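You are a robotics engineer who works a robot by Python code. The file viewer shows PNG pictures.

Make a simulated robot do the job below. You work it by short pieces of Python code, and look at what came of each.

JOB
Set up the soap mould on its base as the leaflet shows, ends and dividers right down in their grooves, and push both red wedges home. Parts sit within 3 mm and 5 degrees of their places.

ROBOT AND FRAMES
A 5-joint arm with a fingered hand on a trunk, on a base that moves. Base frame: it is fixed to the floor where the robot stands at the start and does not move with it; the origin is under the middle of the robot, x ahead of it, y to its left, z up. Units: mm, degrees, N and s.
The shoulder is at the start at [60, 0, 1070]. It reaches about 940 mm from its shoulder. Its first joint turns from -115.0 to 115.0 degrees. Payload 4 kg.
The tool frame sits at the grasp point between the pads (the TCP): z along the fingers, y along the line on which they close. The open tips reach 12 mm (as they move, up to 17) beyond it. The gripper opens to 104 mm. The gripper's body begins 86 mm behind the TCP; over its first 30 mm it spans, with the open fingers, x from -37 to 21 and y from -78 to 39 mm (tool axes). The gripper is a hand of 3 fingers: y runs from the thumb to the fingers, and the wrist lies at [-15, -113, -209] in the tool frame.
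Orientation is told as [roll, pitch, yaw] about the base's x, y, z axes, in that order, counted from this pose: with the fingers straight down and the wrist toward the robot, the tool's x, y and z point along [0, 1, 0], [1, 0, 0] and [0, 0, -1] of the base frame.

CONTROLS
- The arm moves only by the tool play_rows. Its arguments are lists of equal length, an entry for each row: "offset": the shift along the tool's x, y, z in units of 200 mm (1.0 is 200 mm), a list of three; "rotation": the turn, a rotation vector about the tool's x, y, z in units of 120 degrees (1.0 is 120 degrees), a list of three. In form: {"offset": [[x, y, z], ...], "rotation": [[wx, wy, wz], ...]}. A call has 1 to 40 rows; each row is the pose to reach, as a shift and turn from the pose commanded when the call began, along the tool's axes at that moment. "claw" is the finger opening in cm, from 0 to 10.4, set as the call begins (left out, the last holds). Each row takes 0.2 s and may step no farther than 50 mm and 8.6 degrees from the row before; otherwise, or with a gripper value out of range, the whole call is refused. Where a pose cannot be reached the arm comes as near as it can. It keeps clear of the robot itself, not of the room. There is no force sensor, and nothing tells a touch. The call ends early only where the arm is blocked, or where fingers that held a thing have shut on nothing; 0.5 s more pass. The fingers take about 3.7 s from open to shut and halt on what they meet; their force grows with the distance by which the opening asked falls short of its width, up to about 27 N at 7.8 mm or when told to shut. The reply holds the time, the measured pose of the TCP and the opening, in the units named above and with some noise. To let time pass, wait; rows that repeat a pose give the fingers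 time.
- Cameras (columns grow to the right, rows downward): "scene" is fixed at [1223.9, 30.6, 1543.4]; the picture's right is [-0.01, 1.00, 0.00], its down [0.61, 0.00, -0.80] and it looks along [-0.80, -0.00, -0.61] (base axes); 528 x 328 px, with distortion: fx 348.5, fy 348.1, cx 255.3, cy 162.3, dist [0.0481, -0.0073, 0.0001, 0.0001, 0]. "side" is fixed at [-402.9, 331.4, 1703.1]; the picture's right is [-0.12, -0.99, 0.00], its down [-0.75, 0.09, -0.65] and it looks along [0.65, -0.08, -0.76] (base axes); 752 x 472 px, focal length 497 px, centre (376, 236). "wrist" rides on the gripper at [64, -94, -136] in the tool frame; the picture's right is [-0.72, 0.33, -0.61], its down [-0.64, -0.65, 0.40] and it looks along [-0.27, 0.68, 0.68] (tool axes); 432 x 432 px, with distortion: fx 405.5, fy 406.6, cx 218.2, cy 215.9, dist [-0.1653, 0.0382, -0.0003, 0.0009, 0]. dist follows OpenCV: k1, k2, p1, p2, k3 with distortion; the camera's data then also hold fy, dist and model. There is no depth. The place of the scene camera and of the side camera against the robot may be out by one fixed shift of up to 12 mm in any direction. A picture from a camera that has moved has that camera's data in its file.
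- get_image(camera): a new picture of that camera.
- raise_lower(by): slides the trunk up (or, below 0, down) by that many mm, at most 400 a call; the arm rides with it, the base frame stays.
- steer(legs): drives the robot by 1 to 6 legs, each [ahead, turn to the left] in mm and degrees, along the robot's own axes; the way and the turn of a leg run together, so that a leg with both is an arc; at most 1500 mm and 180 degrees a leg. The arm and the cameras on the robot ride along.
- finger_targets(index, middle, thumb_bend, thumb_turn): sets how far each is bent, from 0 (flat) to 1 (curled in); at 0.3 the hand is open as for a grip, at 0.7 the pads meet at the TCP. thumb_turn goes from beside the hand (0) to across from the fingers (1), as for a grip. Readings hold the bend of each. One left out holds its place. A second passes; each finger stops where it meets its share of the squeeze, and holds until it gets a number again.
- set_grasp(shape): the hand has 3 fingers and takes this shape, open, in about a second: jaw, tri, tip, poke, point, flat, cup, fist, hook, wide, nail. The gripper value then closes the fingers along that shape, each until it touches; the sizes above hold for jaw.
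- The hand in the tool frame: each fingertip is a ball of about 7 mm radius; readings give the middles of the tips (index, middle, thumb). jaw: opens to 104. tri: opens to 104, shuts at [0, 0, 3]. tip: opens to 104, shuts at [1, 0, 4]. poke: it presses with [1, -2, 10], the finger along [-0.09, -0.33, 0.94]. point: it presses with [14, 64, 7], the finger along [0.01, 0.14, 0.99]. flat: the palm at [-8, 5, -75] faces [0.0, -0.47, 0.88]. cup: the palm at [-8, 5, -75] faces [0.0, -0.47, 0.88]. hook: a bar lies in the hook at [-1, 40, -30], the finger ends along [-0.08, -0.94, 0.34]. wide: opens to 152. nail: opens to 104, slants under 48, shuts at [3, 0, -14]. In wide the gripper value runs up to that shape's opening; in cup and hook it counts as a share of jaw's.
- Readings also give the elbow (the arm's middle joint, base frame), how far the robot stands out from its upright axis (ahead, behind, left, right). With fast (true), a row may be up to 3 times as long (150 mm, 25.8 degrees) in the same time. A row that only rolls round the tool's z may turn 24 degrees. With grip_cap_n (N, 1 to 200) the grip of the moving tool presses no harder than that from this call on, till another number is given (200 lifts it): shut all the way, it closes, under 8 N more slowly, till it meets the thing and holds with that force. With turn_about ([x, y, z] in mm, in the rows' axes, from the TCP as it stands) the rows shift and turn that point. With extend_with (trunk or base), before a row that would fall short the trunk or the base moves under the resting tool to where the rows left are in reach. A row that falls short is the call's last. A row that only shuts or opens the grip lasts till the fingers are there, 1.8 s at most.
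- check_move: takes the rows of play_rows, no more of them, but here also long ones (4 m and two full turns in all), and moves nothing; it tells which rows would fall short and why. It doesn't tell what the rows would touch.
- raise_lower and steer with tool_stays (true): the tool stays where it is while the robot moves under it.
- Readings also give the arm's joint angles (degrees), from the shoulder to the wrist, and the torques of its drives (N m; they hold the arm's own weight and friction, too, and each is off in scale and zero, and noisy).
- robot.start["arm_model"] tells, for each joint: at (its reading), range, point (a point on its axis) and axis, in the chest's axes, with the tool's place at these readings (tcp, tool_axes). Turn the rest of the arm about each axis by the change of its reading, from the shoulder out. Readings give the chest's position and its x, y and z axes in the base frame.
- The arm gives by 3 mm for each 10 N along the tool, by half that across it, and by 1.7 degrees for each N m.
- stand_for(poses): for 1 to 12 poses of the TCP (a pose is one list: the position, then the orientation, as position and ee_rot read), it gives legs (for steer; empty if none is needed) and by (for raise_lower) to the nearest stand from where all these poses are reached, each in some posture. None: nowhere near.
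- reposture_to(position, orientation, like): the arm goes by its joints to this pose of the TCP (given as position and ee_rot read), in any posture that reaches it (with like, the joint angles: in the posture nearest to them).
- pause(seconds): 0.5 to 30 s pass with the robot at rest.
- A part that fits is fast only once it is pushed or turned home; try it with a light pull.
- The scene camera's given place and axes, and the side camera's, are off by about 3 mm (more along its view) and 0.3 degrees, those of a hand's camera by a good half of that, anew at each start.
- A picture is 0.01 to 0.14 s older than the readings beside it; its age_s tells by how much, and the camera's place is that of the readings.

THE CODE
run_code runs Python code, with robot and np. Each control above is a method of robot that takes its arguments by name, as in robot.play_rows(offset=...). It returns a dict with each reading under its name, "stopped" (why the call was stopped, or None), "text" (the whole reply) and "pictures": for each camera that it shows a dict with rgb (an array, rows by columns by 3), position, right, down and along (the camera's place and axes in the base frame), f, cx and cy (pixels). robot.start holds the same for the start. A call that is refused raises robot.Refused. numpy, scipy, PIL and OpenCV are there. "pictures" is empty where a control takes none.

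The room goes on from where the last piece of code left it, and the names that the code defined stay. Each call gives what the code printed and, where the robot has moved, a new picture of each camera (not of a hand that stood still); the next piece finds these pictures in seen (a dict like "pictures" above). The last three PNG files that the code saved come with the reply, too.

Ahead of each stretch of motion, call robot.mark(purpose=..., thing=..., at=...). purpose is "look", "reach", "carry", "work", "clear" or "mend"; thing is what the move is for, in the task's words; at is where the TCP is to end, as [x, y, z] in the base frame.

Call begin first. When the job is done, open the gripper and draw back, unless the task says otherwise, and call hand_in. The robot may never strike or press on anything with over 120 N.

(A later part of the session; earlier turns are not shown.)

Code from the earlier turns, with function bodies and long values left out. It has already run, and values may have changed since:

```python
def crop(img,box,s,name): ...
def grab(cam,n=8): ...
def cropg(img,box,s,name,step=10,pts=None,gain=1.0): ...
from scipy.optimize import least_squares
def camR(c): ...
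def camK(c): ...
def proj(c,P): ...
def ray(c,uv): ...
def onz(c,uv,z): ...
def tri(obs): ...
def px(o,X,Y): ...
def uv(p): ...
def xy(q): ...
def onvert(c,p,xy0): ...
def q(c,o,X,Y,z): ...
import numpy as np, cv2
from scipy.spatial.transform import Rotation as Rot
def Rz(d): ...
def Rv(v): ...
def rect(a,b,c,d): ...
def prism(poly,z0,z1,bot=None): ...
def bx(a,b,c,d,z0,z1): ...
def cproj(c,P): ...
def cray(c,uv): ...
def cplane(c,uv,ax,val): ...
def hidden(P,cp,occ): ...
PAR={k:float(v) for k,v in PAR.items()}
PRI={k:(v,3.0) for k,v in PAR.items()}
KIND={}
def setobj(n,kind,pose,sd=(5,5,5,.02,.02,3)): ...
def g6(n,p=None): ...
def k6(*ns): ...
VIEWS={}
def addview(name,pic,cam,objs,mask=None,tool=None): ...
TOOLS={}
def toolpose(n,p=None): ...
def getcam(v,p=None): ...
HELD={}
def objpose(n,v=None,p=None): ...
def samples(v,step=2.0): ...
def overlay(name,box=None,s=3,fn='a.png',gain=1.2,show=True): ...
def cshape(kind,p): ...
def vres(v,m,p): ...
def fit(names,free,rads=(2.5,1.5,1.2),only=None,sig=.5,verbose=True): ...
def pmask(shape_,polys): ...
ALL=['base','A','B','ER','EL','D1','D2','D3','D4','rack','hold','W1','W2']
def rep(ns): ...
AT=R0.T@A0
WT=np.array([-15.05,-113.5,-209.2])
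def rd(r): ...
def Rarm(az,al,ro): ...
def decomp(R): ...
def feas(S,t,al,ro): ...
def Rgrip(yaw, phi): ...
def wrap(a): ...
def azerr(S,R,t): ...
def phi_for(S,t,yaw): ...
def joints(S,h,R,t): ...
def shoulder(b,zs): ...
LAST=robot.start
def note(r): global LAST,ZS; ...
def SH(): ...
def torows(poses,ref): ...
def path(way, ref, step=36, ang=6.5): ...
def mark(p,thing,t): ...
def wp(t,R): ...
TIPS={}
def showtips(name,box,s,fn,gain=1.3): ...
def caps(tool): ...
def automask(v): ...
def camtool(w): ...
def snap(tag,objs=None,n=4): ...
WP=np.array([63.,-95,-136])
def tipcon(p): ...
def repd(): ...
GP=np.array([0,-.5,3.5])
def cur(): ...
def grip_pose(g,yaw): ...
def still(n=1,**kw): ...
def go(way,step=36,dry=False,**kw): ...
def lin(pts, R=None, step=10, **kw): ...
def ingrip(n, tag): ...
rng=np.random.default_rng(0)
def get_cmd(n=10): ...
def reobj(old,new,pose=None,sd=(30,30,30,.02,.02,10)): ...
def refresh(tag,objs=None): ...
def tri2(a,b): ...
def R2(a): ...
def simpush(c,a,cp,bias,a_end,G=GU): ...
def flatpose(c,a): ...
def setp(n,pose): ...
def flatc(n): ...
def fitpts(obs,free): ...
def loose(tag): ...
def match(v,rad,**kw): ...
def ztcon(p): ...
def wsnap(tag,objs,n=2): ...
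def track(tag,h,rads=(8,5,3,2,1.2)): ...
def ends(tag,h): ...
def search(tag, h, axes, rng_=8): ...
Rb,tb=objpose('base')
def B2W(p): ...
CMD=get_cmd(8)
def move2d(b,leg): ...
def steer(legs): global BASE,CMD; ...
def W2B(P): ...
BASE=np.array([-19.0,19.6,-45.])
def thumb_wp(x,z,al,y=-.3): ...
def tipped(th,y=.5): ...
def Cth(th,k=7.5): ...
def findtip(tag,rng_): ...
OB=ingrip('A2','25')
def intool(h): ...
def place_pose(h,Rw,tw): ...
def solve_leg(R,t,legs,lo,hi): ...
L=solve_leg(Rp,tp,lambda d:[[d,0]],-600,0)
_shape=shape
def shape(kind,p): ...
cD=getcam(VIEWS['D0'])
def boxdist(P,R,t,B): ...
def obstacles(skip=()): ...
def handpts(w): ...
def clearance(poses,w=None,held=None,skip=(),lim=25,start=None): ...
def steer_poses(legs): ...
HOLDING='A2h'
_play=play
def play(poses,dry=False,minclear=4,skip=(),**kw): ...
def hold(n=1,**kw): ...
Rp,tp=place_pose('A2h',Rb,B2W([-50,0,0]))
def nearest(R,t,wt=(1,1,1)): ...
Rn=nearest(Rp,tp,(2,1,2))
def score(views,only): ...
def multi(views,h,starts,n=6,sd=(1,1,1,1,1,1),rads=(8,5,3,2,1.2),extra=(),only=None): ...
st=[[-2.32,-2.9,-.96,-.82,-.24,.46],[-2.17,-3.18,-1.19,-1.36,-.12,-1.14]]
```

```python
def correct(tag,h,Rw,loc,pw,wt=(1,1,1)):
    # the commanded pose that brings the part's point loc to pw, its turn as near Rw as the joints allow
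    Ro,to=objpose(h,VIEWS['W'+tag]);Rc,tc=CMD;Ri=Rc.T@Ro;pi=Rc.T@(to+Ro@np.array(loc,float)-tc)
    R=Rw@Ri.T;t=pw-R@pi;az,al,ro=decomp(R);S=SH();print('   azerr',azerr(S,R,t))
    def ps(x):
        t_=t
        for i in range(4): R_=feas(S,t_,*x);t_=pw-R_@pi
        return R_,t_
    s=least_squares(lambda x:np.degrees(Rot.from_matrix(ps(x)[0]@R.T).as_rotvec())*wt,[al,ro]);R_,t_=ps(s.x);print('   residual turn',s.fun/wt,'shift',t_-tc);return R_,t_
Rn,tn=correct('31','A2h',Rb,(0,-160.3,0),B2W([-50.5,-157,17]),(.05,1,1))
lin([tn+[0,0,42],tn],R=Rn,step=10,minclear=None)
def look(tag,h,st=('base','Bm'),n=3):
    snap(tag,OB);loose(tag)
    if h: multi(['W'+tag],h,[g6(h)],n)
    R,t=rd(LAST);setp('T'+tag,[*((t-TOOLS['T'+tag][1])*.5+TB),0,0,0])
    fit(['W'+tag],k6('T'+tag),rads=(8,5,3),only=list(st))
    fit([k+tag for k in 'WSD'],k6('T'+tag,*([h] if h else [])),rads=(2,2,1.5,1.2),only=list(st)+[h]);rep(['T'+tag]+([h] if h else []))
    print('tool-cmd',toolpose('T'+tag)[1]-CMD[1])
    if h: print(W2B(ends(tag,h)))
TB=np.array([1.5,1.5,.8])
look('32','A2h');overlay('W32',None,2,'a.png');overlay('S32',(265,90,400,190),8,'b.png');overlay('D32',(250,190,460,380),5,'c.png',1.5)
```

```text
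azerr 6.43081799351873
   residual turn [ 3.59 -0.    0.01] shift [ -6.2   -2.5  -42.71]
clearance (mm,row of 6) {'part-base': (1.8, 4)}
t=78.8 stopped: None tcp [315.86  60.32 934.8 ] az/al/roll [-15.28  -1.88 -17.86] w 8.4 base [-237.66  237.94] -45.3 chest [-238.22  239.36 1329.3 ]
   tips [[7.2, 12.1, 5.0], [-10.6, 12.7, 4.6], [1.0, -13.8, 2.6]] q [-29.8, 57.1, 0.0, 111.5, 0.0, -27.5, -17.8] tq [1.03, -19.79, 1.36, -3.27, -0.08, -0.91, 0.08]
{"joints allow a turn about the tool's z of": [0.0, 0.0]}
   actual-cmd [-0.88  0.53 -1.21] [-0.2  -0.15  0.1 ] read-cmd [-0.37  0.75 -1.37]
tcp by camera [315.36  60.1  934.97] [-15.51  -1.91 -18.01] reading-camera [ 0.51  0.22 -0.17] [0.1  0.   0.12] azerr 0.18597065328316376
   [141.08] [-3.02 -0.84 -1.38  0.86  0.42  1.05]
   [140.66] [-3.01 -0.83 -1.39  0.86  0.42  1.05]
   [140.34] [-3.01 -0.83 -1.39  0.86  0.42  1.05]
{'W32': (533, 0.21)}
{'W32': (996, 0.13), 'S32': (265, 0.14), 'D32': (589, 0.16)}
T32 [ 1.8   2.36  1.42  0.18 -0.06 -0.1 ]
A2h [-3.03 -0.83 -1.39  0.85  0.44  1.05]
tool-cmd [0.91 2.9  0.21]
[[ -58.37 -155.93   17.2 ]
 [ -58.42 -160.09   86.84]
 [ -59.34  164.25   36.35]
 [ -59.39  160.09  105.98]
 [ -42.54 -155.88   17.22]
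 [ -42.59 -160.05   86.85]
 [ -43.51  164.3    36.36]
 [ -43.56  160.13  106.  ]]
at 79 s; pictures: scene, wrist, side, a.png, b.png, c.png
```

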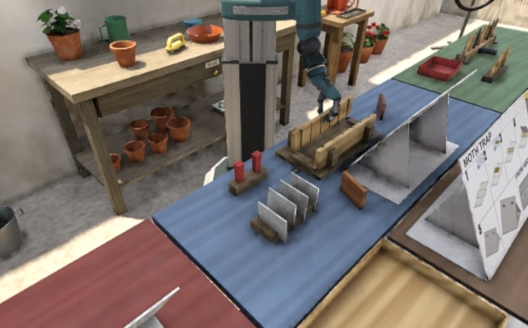

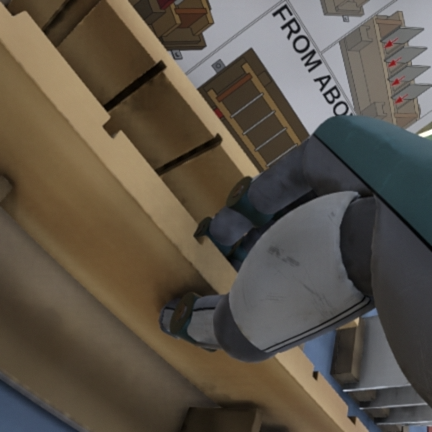

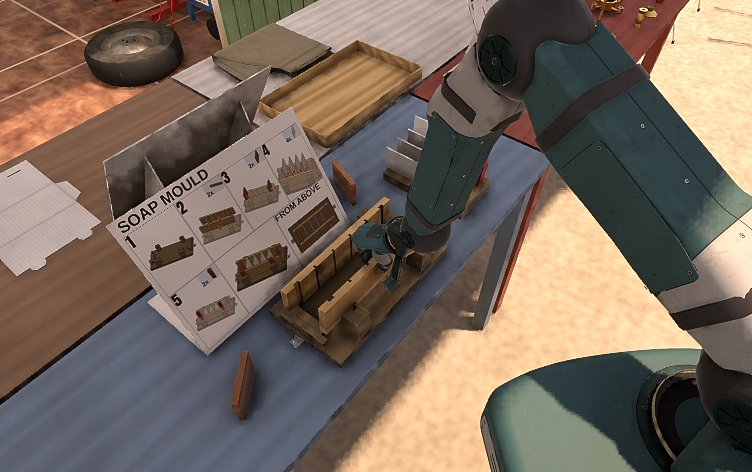

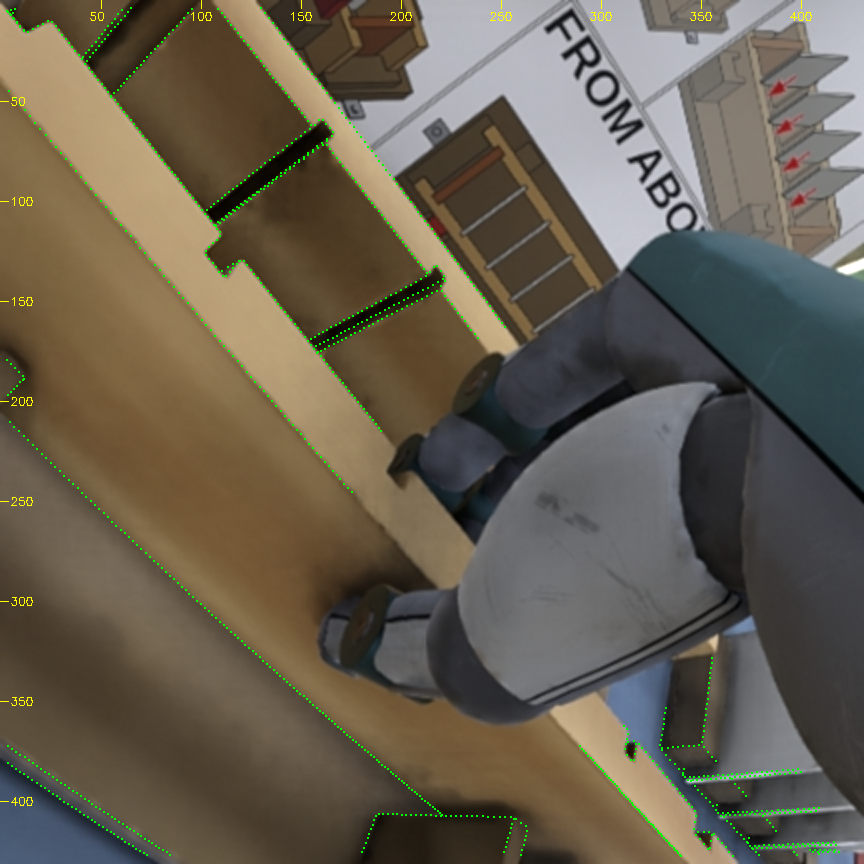

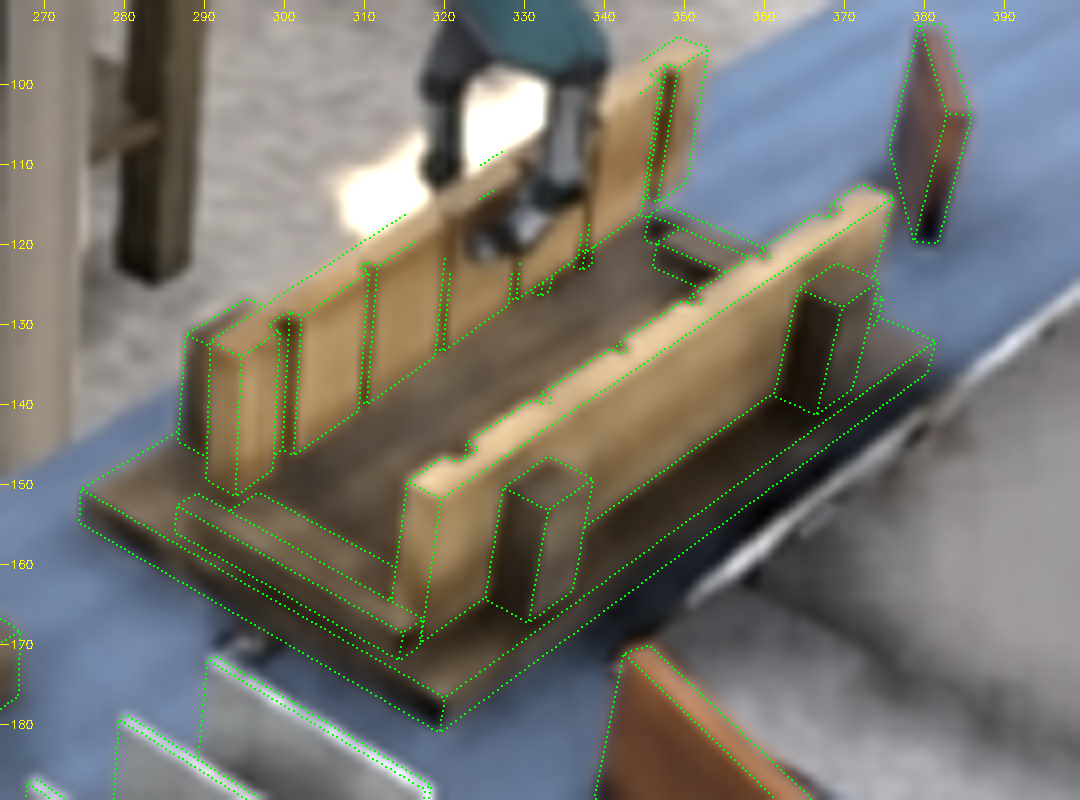

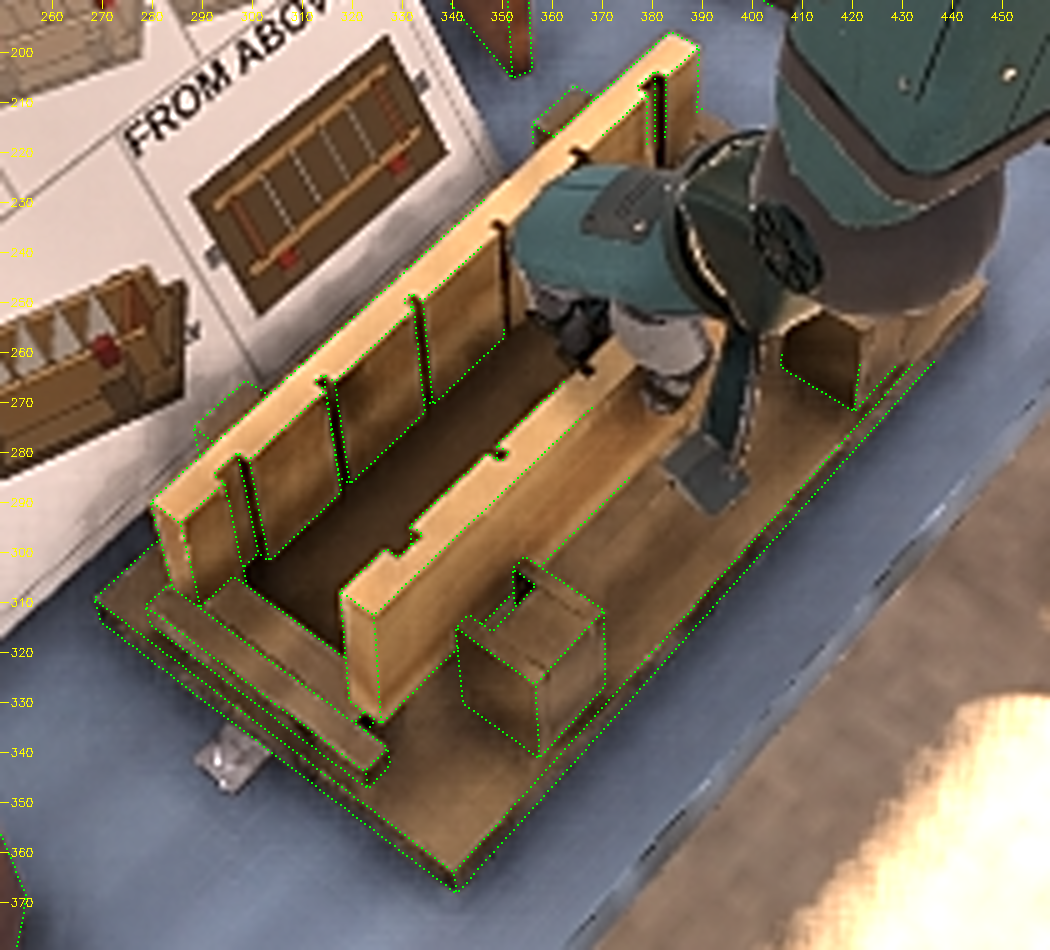

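```python
t=CMD[1]
lin([t+[-1.2,-1,-7],t+[-1.2,-4.5,-14],t+[-1.2,-4.5,-21],t+[-1.2,-2.5,-27]],step=4,minclear=None)
g=g6('A2h');snap('33',OB);loose('33')
reobj('A2','Am',[*B2W([-52,0,0]),0,0,PAR['base.c']],(3,3,10,3,3,1));refresh('33')
def look2(tag,obj,st=('base','Bm'),n=3,new=True):
    if new: snap(tag);loose(tag)
    R,t=rd(LAST);setp('T'+tag,[*((t-TOOLS['T'+tag][1])*.5+TB),0,0,0])
    fit(['W'+tag],k6('T'+tag),rads=(8,5,3),only=list(st));multi(['W'+tag],obj,[g6(obj)],n)
    fit([k+tag for k in 'WSD'],k6('T'+tag,obj),rads=(2,2,1.5,1.2),only=list(st)+[obj]);rep(['T'+tag,obj]);print(W2B(ends(tag,obj)))
look2('33','Am',new=False)
overlay('W33',None,2,'a.png');overlay('S33',(265,90,400,190),8,'b.png');overlay('D33',(250,190,460,380),5,'c.png',1.5)
```

```text
clearance (mm,row of 8) {'part-base': (-8.7, 8), 'part-table': (7.4, 8)}
t=80.9 stopped: None tcp [314.31  57.06 910.1 ] az/al/roll [-15.72  -1.93 -18.17] w 8.2 base [-237.66  237.94] -45.3 chest [-238.44  239.71 1329.3 ]
   tips [[7.2, 12.1, 5.0], [-10.6, 12.7, 4.6], [0.6, -14.4, 5.3]] q [-29.5, 61.3, 0.0, 109.1, 0.0, -29.4, -18.1] tq [1.47, -19.92, 1.48, -2.03, 0.0, -0.71, 0.06]
{"joints allow a turn about the tool's z of": [0.0, 0.0]}
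   actual-cmd [-1.18  2.29 -0.25] [-0.2  -0.13 -0.02] read-cmd [-0.73 -0.    0.93]
tcp by camera [313.86  59.36 908.93] [-15.63  -1.89 -18.01] reading-camera [ 0.45 -2.29  1.17] [-0.11 -0.01  0.03] azerr 0.1778725492946478
{'W33': (722, 0.23)}
   [139.43] [314.22  59.67 858.33  -0.06  -0.27  -0.13]
   [139.01] [314.19  59.73 858.39  -0.04  -0.29  -0.11]
   [116.09] [312.    60.73 859.38   0.23   0.8    0.15]
{'W33': (1166, 0.14), 'S33': (263, 0.15), 'D33': (578, 0.14)}
T33 [ 1.91  0.95  1.26 -0.06 -0.08 -0.08]
Am [314.21  59.67 858.44  -0.02  -0.12  -0.14]
[[ -59.8  -160.83    0.59]
 [ -59.95 -160.81   70.35]
 [ -60.31  159.92    0.48]
 [ -60.45  159.94   70.24]
 [ -43.97 -160.81    0.62]
 [ -44.12 -160.79   70.38]
 [ -44.48  159.94    0.52]
 [ -44.63  159.96   70.28]]
at 81 s; pictures: scene, wrist, side, a.png, b.png, c.png
```

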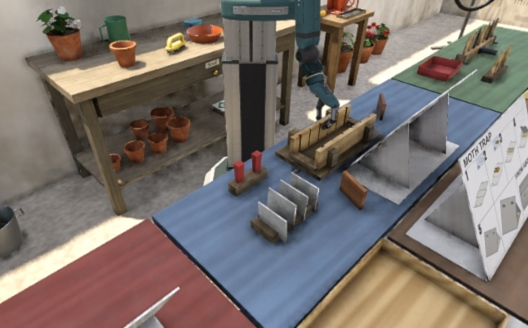

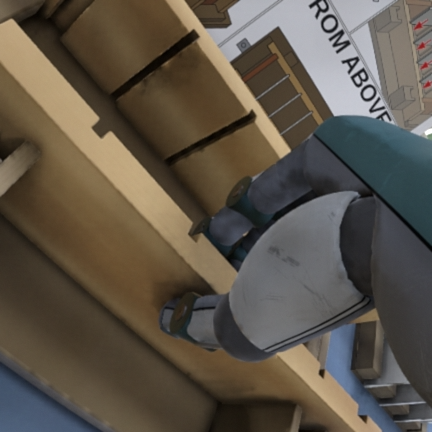

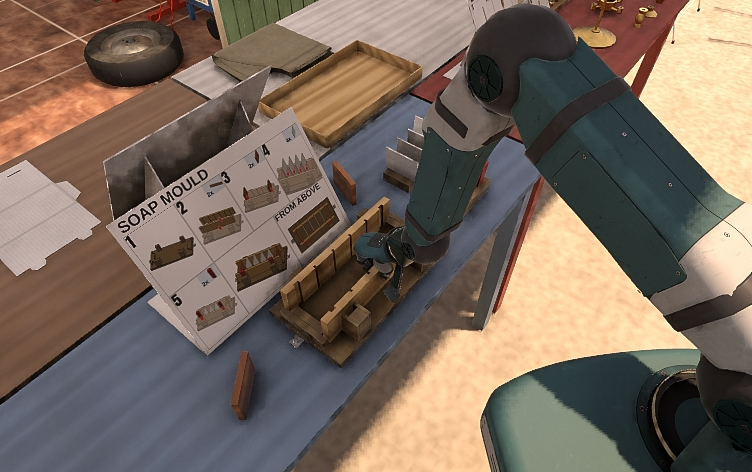

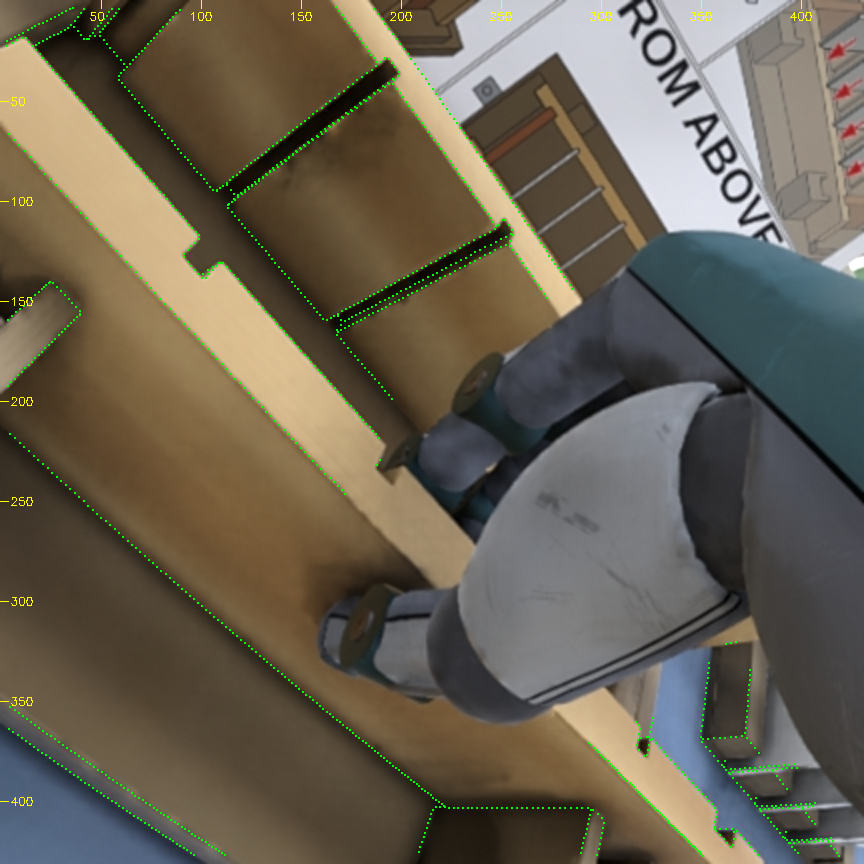

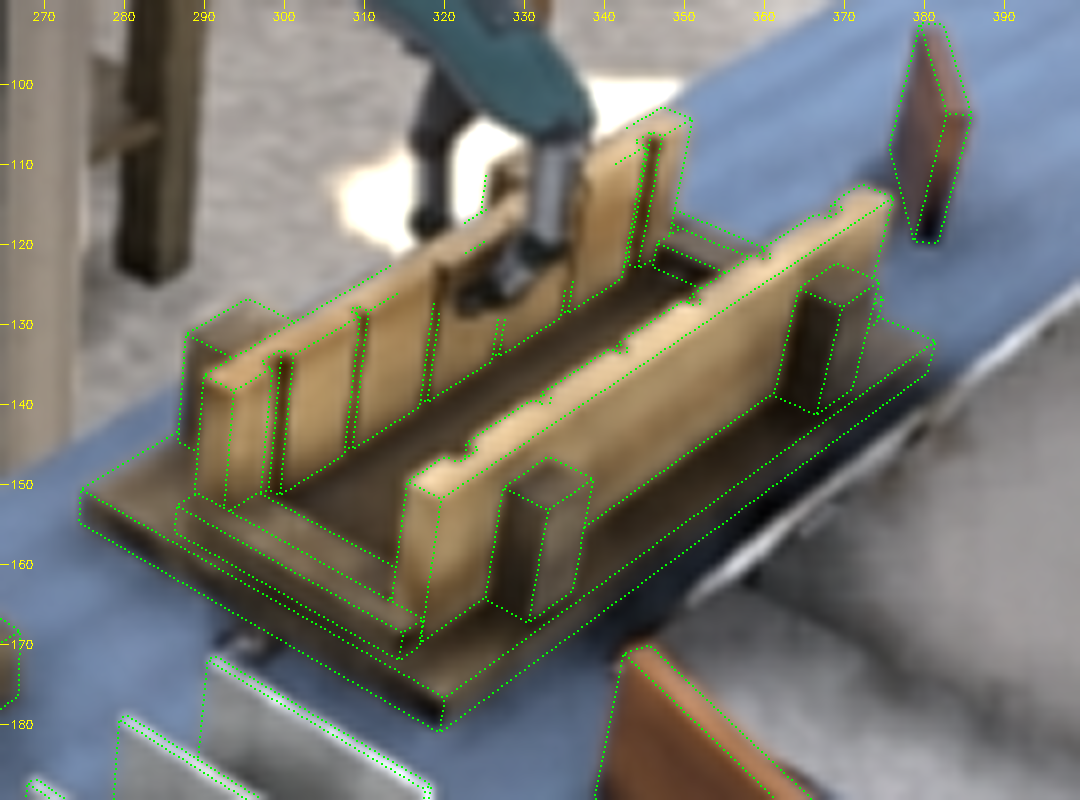

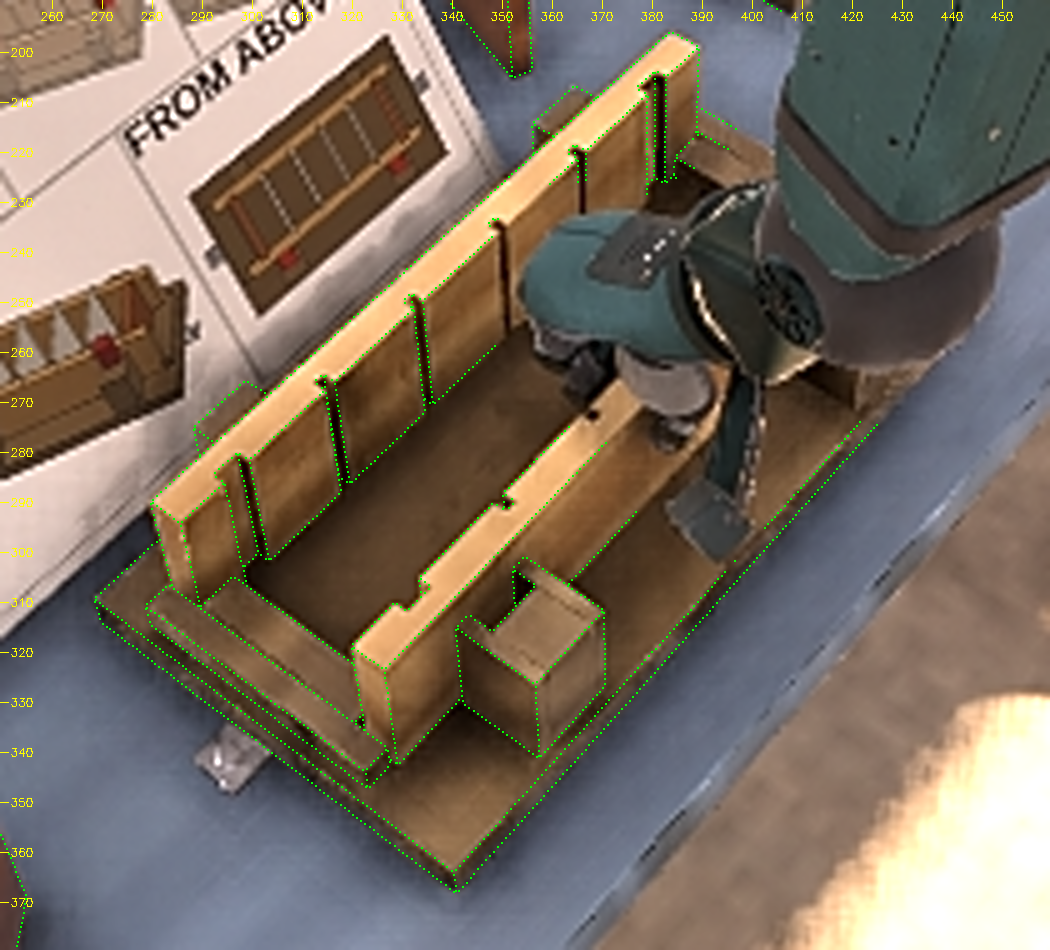

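```python
HOLDING=None
mark('clear','second side of the mould',CMD[1]+[0,0,90])
hold(claw=3.8)
lin([CMD[1]+[0,0,30],CMD[1]+[0,0,90]],step=30,minclear=None)
gE=g6('EL');print(gE)
PHI=-39
def gpose(n,yawoff,phi,depth,shift=0):
    Ro,to=objpose(n);H=cshape(KIND[n],PAR)[...,2].max();g=to+Ro@[shift,0,H-depth];R=Rgrip(PAR[n+'.c']+yawoff,phi);return R,g-R@GP,g
RE,tE,g=gpose('EL',90,PHI,17,3)
L=solve_leg(RE,tE,lambda d:[[0,-43],[d,0]],-500,0);clearance(steer_poses(L),lim=60)
mark('reach','end of the mould',tE)
steer(L)
RE,tE=grip_pose(g,gE[5]+90)
go([(np.array([250,200,1005.]),-6,-35),wp(tE+[0,0,60],RE)],claw=3.6)
snap('34');loose('34')
setp('T34',[*TB,0,0,0]);fit(['W34'],k6('T34'),rads=(8,5,3,2),only=['EL']);rep(['T34']);print(toolpose('T34')[1]-CMD[1]);overlay('W34',None,2,'a.png')
```

```text
t=82.0 stopped: None tcp [314.24  56.85 910.1 ] az/al/roll [-15.62  -1.93 -18.17] w 38.4 base [-237.66  237.94] -45.3 chest [-238.44  239.28 1329.3 ]
   tips [[6.0, 26.9, 3.8], [-11.3, 26.6, 4.2], [0.0, -28.2, 2.7]] q [-29.5, 61.3, 0.0, 109.1, 0.0, -29.3, -18.1] tq [1.03, -19.69, 0.86, -2.08, 0.03, -0.77, 0.16]
{"joints allow a turn about the tool's z of": [0.0, 0.0]}
   actual-cmd [-1.27  2.05 -0.35] [-0.16 -0.1  -0.03] read-cmd [-0.8  -0.21  0.93]
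clearance (mm,row of 3) {'hand-Am': (9.8, 1)}
t=83.1 stopped: None tcp [314.24  57.98 998.  ] az/al/roll [-15.62  -1.93 -18.17] w 38.4 base [-237.66  237.94] -45.3 chest [-238.65  239.36 1329.3 ]
   tips [[5.8, 26.3, 4.2], [-11.3, 26.6, 4.2], [0.0, -28.2, 2.7]] q [-29.5, 46.9, 0.0, 116.4, 0.0, -22.3, -18.1] tq [0.54, -18.12, 1.22, -3.55, 0.03, -0.62, 0.11]
{"joints allow a turn about the tool's z of": [0.0, 0.0]}
   actual-cmd [-3.3   1.74 -1.45] [-0.24 -0.21 -0.17] read-cmd [-0.8   0.92 -1.17]
[362.51 381.12 840.4   -0.    -0.   -52.7 ]
legs [[0, -43], [-247.68791101735036, 0]] base [-247.35  487.33  -88.09] joints [-85.52  70.79  96.68 -39.11 -53.38 517.18]
base centre to nearest table leg 499 end tcp [ 33.29 -24.2  999.17]
clearance (mm,row of 18) {'hand-Am': (58.5, 2)}
t=87.1 stopped: None tcp [ 38.33 -17.96 997.9 ] az/al/roll [-57.42  -1.93 -18.17] w 38.4 base [-251.09  485.  ] -87.0 chest [-250.46  486.21 1330.3 ]
   tips [[5.8, 26.3, 4.2], [-11.3, 26.6, 4.2], [0.0, -28.2, 2.7]] q [-29.5, 46.9, 0.0, 116.4, 0.0, -22.2, -18.1] tq [1.0, -18.33, 1.28, -3.62, -0.01, -0.82, 0.11]
planned [-247.35  487.33  -88.09] by cmd [-250.56  487.12   -0.84] -86.91398243462382 [-0.27 -0.02] by chest [-250.46  486.21 1330.3 ] -87.00467319009869
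azerr -0.08839825199638085
phi -38.836613316080275 tcp [363.4  380.78 895.76] joints [-84.54  71.01  96.13 -38.67 -53.22 519.45]
clearance (mm,row of 17) {}
t=90.9 stopped: None tcp [363.74 381.13 956.5 ] az/al/roll [ -2.45 -14.65 -53.2 ] w 35.9 base [-251.09  484.86] -87.0 chest [-250.74  486.35 1330.7 ]
   tips [[5.5, 24.7, 4.0], [-11.0, 25.2, 3.9], [0.4, -26.4, 3.0]] q [-84.7, 61.4, 0.0, 102.9, 0.0, -35.8, -53.2] tq [0.7, -20.54, 1.66, -3.54, 0.01, -0.69, 0.14]
{"joints allow a turn about the tool's z of": [0.0, 0.0]}
   actual-cmd [-1.32  0.87 -0.21] [ 0.05 -0.19 -0.06] read-cmd [0.34 0.35 0.74]
tcp by camera [362.08 381.65 955.55] [ -2.48 -14.72 -53.15] reading-camera [ 1.65 -0.52  0.95] [-0.04  0.07  0.05] azerr 0.11589296798084092
{'W34': (288, 0.21)}
T34 [ 2.09  3.23  0.98  0.12  0.06 -0.08]
[0.77 4.1  0.77]
at 91 s; pictures: scene, wrist, side, a.png
```

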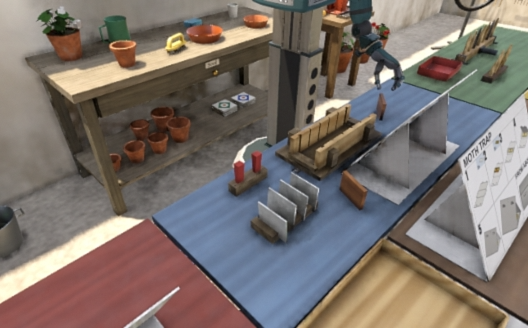

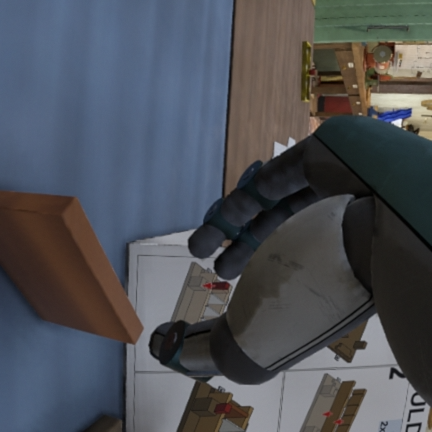

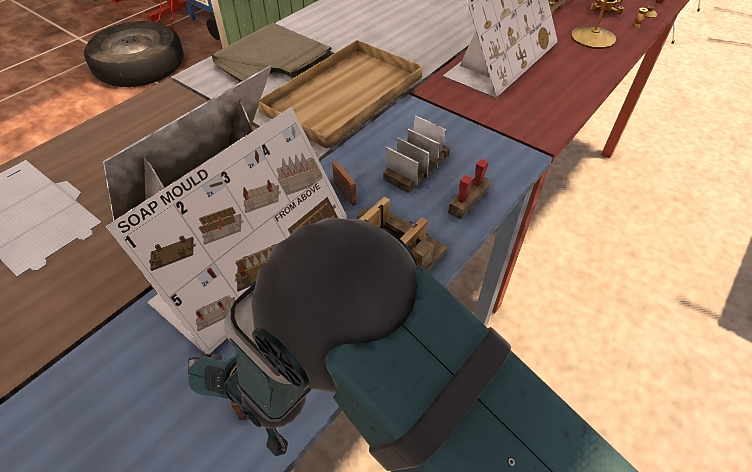

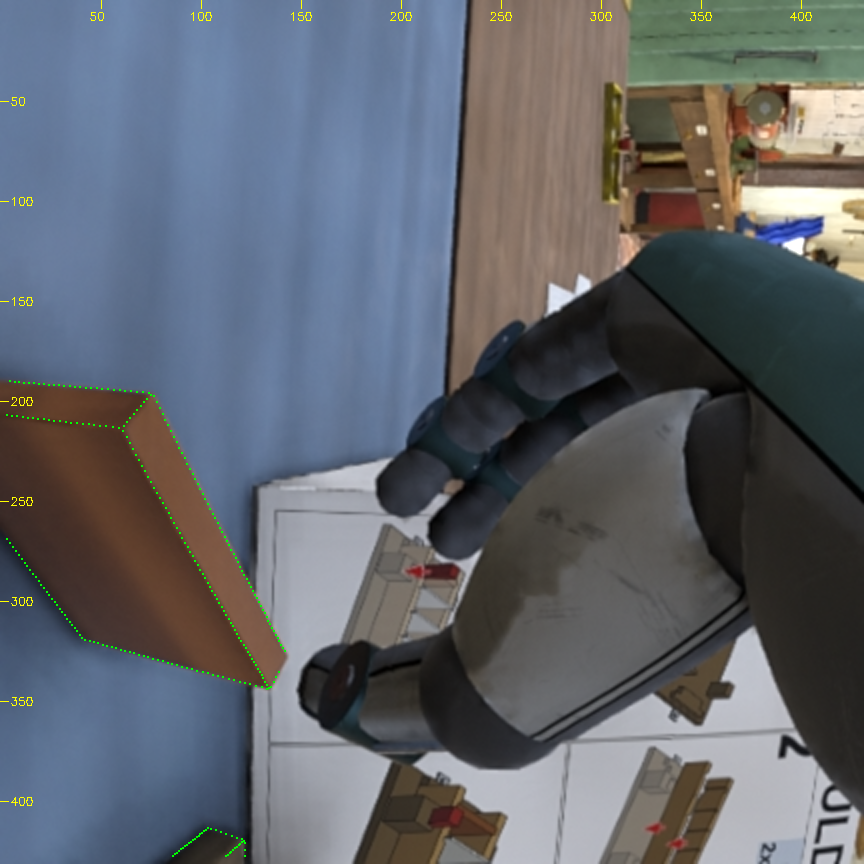

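```python
GP=np.array([0,-1.7,3.5]);OFF=toolpose('T34')[1]-CMD[1]
RE,tE=grip_pose(g-OFF,gE[5]+90)
go([wp(tE+[0,0,28],RE),wp(tE,RE)],step=20,claw=2.4,minclear=None)
hold(claw=0.0,grip_cap_n=8)
def took(n,tag):
    global OB,HOLDING
    wsnap(tag,ALL);setp('T'+tag,[*(CMD[1]+OFF-TOOLS['T'+tag][1]),0,0,0]);OB=ingrip(n,tag);VIEWS['W'+tag]['objs']=OB;HOLDING=n+'h'
    multi(['W'+tag],HOLDING,[[0]*6],5)
def track(tag,h,n=4): wsnap(tag,OB);multi(['W'+tag],h,[g6(h)],n)
took('EL','35')
mark('carry','end of the mould',B2W([0,130,55]))
lin([CMD[1]+[0,0,15]],step=5,minclear=None)
track('36','ELh');overlay('W36',None,2,'a.png',1.5)
```

```text
phi -39.311562605928565 tcp [363.57 377.43 894.97] joints [-84.25  71.33  95.98 -39.15 -53.69 520.05]
clearance (mm,row of 6) {'hand-EL': (5.0, 5)}
t=92.4 stopped: None tcp [364.37 376.53 894.9 ] az/al/roll [ -2.75 -14.83 -53.67] w 21.7 base [-251.09  484.86] -87.0 chest [-250.6   486.21 1330.7 ]
   tips [[5.8, 19.6, 4.2], [-10.7, 18.8, 4.4], [-0.7, -19.9, 3.4]] q [-84.2, 71.3, 0.0, 95.9, 0.0, -39.2, -53.7] tq [0.77, -21.44, 1.19, -2.85, 0.03, -0.98, 0.14]
{"joints allow a turn about the tool's z of": [0.0, 0.0]}
   actual-cmd [-0.82  0.03 -1.43] [ 0.11 -0.16 -0.04] read-cmd [ 0.8  -0.89 -0.07]
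t=93.7 stopped: None tcp [364.09 376.96 895.1 ] az/al/roll [ -2.75 -14.83 -53.67] w 7.2 base [-251.09  484.86] -87.0 chest [-250.74  486.21 1330.7 ]
   tips [[6.1, 10.6, 4.9], [-11.4, 11.3, 3.6], [0.0, -11.2, 3.1]] q [-84.3, 71.3, 0.0, 96.0, 0.0, -39.2, -53.7] tq [1.28, -21.36, 1.64, -3.16, 0.02, -0.86, 0.19]
{"joints allow a turn about the tool's z of": [0.0, 0.0]}
   actual-cmd [-1.1   0.38 -1.27] [ 0.12 -0.15 -0.02] read-cmd [ 0.52 -0.47  0.13]
   [62.22] [ 0.06  0.5   1.04  0.01 -0.55 -2.4 ]
   [62.01] [ 0.02  0.46  1.09 -0.01 -0.52 -2.39]
   [61.98] [ 0.05  0.49  1.06  0.   -0.54 -2.4 ]
clearance (mm,row of 3) {'part-table': (4.8, 1)}
t=94.7 stopped: None tcp [363.81 376.96 909.6 ] az/al/roll [ -2.75 -14.83 -53.67] w 7.1 base [-251.09  484.86] -87.0 chest [-250.74  486.21 1330.7 ]
   tips [[6.8, 10.3, 3.4], [-11.4, 11.3, 3.6], [0.0, -11.2, 3.1]] q [-84.3, 68.8, 0.0, 98.0, 0.0, -38.7, -53.7] tq [1.15, -21.43, 1.15, -2.42, -0.02, -0.94, 0.1]
{"joints allow a turn about the tool's z of": [0.0, 0.0]}
   actual-cmd [-2.71 -0.18 -0.82] [ 0.03 -0.1  -0.03] read-cmd [ 0.24 -0.47 -0.37]
   [72.53] [-1.07 -1.13  1.07 -1.11  0.19 -1.42]
   [72.43] [-1.07 -1.13  1.07 -1.11  0.19 -1.42]
   [72.37] [-1.06 -1.13  1.06 -1.11  0.19 -1.42]
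at 95 s; pictures: scene, wrist, side, a.png
```

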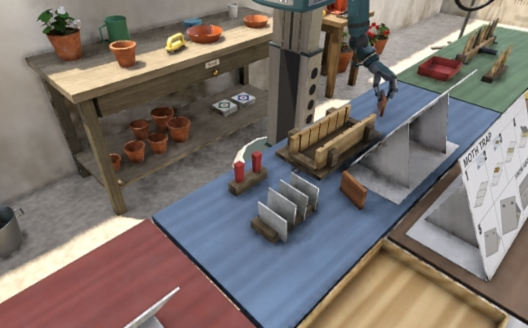

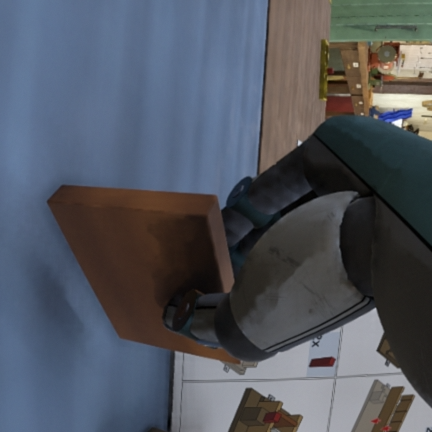

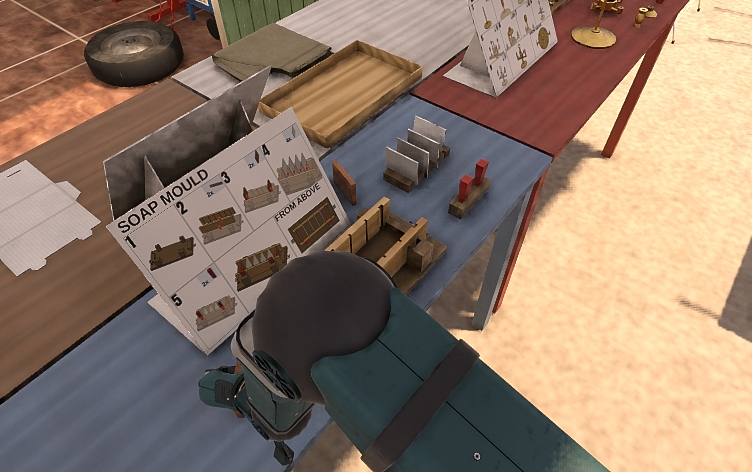

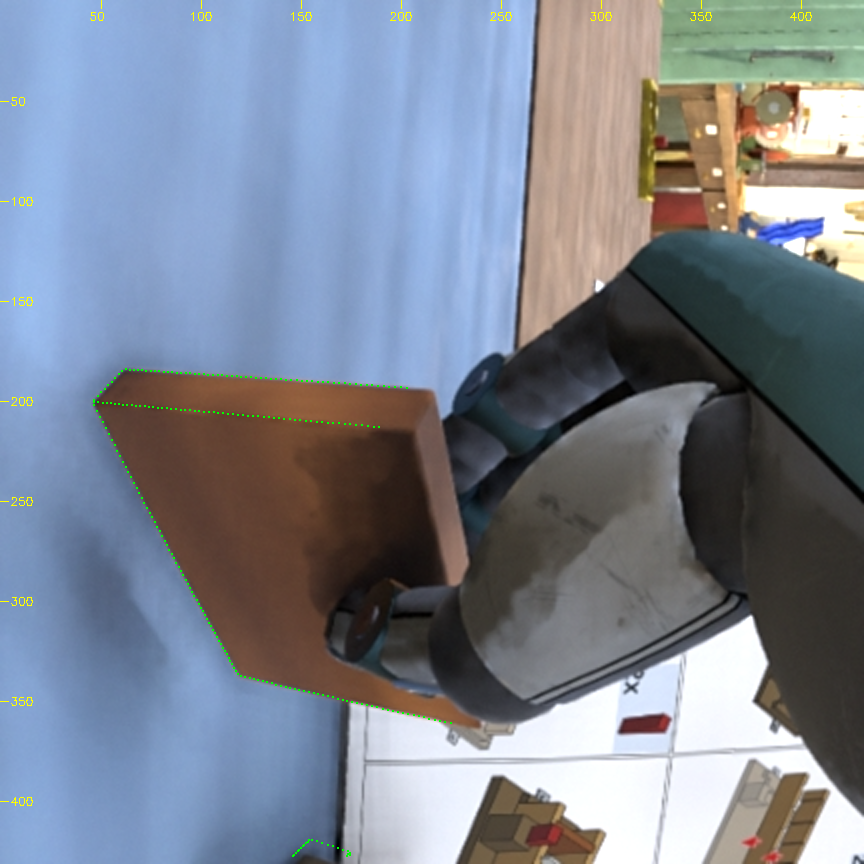

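```python
_automask=automask
def automask(v):
    if v['cam']!='cW': return _automask(v)
    c=getcam(v);m=np.zeros(v['img'].shape[:2],np.uint8)
    R,t=toolpose(v['tool']);x=cproj(c,TIPS[v['tool']]@R.T+t);I=lambda p:(int(p[0]),int(p[1]))
    for i in (0,1): cv2.line(m,I(x[i]),I(x[i]*.35+np.array([275,165])*.65),2,40);cv2.line(m,I(x[i]*.6+np.array([275,160])*.4),(310,170),2,68)
    k=x[2]*.5+np.array([254,352])-np.array([164,356])*.5
    cv2.fillPoly(m,[np.array([(432,125),(335,108),(305,130),(330,200),(355,290),(420,425),(432,432)],np.int32)],1)
    cv2.line(m,I(x[2]),I(k),1,58);cv2.line(m,I(k),I(k*.6+np.array([335,250])*.4),1,96);cv2.line(m,I(k*.6+np.array([335,250])*.4),(335,250),1,132)
    v['mask']=None;v['mask2']=m
_samples=samples
def samples(v,step=2.0):
    S=_samples(v,step)
    if v.get('mask2') is not None:
        m=v['mask2'][S[:,7].round().astype(int),S[:,6].round().astype(int)];held=np.isin(S[:,0],[i for i,n in enumerate(v['objs']) if n in HELD])
        S=S[(m==0)|((m==2)&held)]
    return S
automask(VIEWS['W36']);multi(['W36'],'ELh',[g6('ELh')],3)
for k in ('El','Et','Eh'): PRI[k]=(PAR[k],.3)
fit(['W36','W34'],k6('ELh','T34')+['El','Et','Eh'],rads=(2,1.5,1.2),only=['ELh','EL']);print([PAR[k] for k in ('El','Et','Eh')]);rep(['ELh'])
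az,al,ro=decomp(CMD[0]);go([(CMD[1]+[0,0,115],al,ro)],step=30)
Rp,tp=place_pose('ELh',Rb,B2W([-1.4,130.2,0]));print(tp,decomp(Rp))
L=solve_leg(Rp,tp,lambda d:[[d,0],[140,46]],300,1000);clearance(steer_poses(L),held=HOLDING,lim=60)
```

```text
[94.81] [-1.43 -1.39  1.42 -1.18  0.38 -1.29]
   [94.24] [-1.42 -1.39  1.41 -1.19  0.38 -1.29]
   [94.21] [-1.41 -1.38  1.41 -1.19  0.38 -1.3 ]
{'W36': (337, 0.13), 'W34': (284, 0.2)}
[np.float64(94.99447882701968), np.float64(11.18280936522119), np.float64(69.56802476461577)]
ELh [-1.48 -1.44  1.49 -1.2   0.4  -1.27]
clearance (mm,row of 6) {'part-table': (20.1, 1)}
t=96.4 stopped: None tcp [ 364.09  377.95 1024.3 ] az/al/roll [ -2.6  -14.91 -53.59] w 7.1 base [-251.09  484.86] -87.0 chest [-250.53  486.14 1330.7 ]
   tips [[6.8, 10.3, 3.4], [-11.4, 11.3, 3.6], [0.0, -11.2, 3.1]] q [-84.4, 51.1, 0.0, 108.1, 0.0, -31.1, -53.6] tq [0.36, -19.93, 1.19, -3.42, -0.11, -1.03, 0.14]
{"joints allow a turn about the tool's z of": [0.0, 0.0]}
   actual-cmd [-0.1   0.85 -0.83] [ 0.12 -0.09 -0.1 ] read-cmd [ 0.52  0.52 -0.67]
[367.32 192.16 911.8 ] (np.float64(51.406777945139375), np.float64(-16.167214310078016), np.float64(-52.95401941402438))
legs [[699.2810918785583, 0], [140, 46]] base [-154.19 -334.6   -41.  ] joints [-92.41  80.22  65.57 -18.95 -52.95 623.89]
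base centre to nearest table leg 418 end tcp [ 350.6    31.53 1024.97]
clearance (mm,row of 34) {'part-base': (57.8, 31), 'part-Am': (43.0, 34), 'part-Bm': (42.5, 8), 'part-d1': (40.7, 23), 'part-d2': (40.7, 21), 'part-d3': (40.7, 20), 'part-d4': (50.9, 18), 'part-W1': (58.4, 17)}
at 96 s; pictures: scene, wrist, side
```

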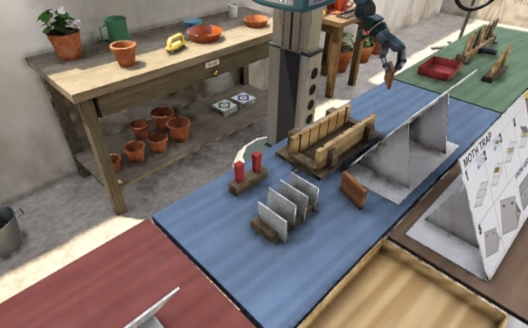

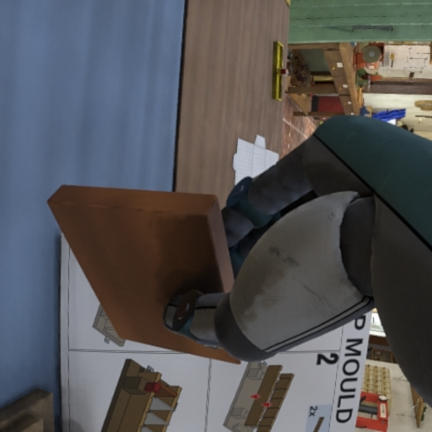

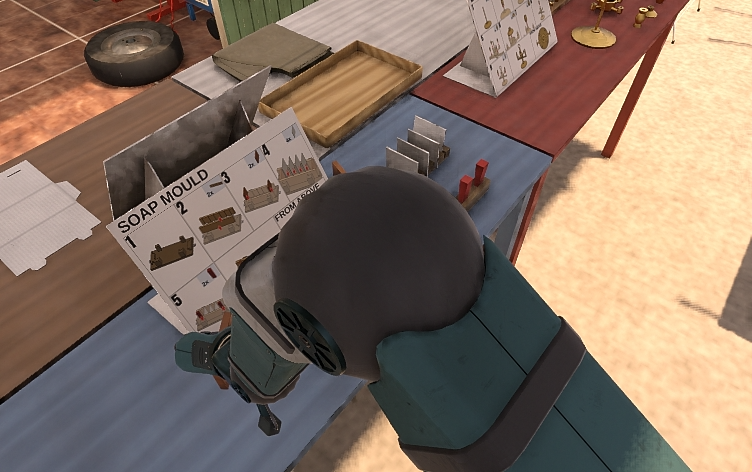

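```python
steer(L)
track('37','ELh')
OFF=np.array([1,3,.5])
Rp,tp=place_pose('ELh',Rb,B2W([-1.4,130.2,0]));tp=tp-OFF;print(azerr(SH(),Rp,tp))
Rn=nearest(Rp,tp,(1,.5,1.5))
go([wp(tp+[0,0,80],Rn)],step=24)
ST=('base','Bm','Am')
look('38','ELh',ST);overlay('W38',None,2,'a.png',1.5);overlay('S38',(310,70,400,160),10,'b.png');overlay('D38',(250,230,380,360),8,'c.png',1.5)
```

```text
t=102.5 stopped: None tcp [ 348.18   44.97 1023.8 ] az/al/roll [ 43.39 -14.89 -53.77] w 5.1 base [-151.6  -327.81] -40.7 chest [-152.88 -324.7  1331.2 ]
   tips [[6.8, 10.3, 3.4], [-9.0, 11.1, 3.2], [0.7, -12.4, 4.3]] q [-84.4, 51.3, 0.0, 107.9, 0.0, -31.1, -53.6] tq [1.05, -19.76, 1.87, -4.4, -0.04, -0.95, 0.04]
planned [-154.19 -334.6   -41.  ] by cmd [-154.18 -323.16   -1.57] -40.69192655615005 [ 0.07 -0.02] by chest [-152.88 -324.7  1331.2 ] -40.76783762304806
azerr 0.08494175287083294
   [73.18] [-1.69  0.5   1.22  1.55  0.22 -1.11]
   [72.71] [-1.69  0.51  1.21  1.55  0.22 -1.11]
   [72.16] [-1.71  0.51  1.21  1.56  0.26 -1.1 ]
1.3231878967141313
   residual turn [0.22 1.08 0.18]
clearance (mm,row of 9) {'part-Am': (10.1, 9), 'part-Bm': (8.0, 9)}
t=104.6 stopped: None tcp [367.41 189.36 990.  ] az/al/roll [ 50.76 -13.32 -53.97] w 4.9 base [-151.67 -327.74] -40.7 chest [-153.02 -324.56 1331.2 ]
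   tips [[6.8, 10.3, 3.4], [-9.0, 11.1, 3.2], [0.7, -12.4, 4.3]] q [-91.6, 67.2, 0.0, 75.9, 0.0, -13.5, -53.9] tq [0.43, -23.8, 1.66, -6.12, 0.04, -1.01, 0.15]
{"joints allow a turn about the tool's z of": [0.0, 0.0]}
   actual-cmd [-0.93  1.73 -2.07] [-0.06 -0.06 -0.2 ] read-cmd [ 0.69 -0.45 -1.46]
tcp by camera [365.8  191.54 989.39] [ 50.69 -13.4  -53.85] reading-camera [ 1.61 -2.18  0.61] [-0.12 -0.02  0.14] azerr 0.529775349471663
   [80.74] [-1.14  1.33  0.92  2.16  0.37 -0.04]
   [80.56] [-1.14  1.33  0.91  2.16  0.37 -0.04]
   [80.56] [-1.16  1.31  0.94  2.17  0.36 -0.03]
{'W38': (599, 0.25)}
{'W38': (854, 0.22), 'S38': (288, 0.16), 'D38': (590, 0.17)}
T38 [ 1.99  2.41  2.08  0.22 -0.12  0.03]
ELh [-0.8   1.69  0.46  2.    0.55 -0.17]
tool-cmd [1.06 4.14 0.02]
[[-48.73 126.51  79.7 ]
 [-47.2  125.52 149.24]
 [-48.91 137.69  79.86]
 [-47.38 136.7  149.4 ]
 [ 46.23 128.08  77.63]
 [ 47.76 127.1  147.17]
 [ 46.04 139.27  77.79]
 [ 47.58 138.28 147.33]]
at 105 s; pictures: scene, wrist, side, a.png, b.png, c.png
```

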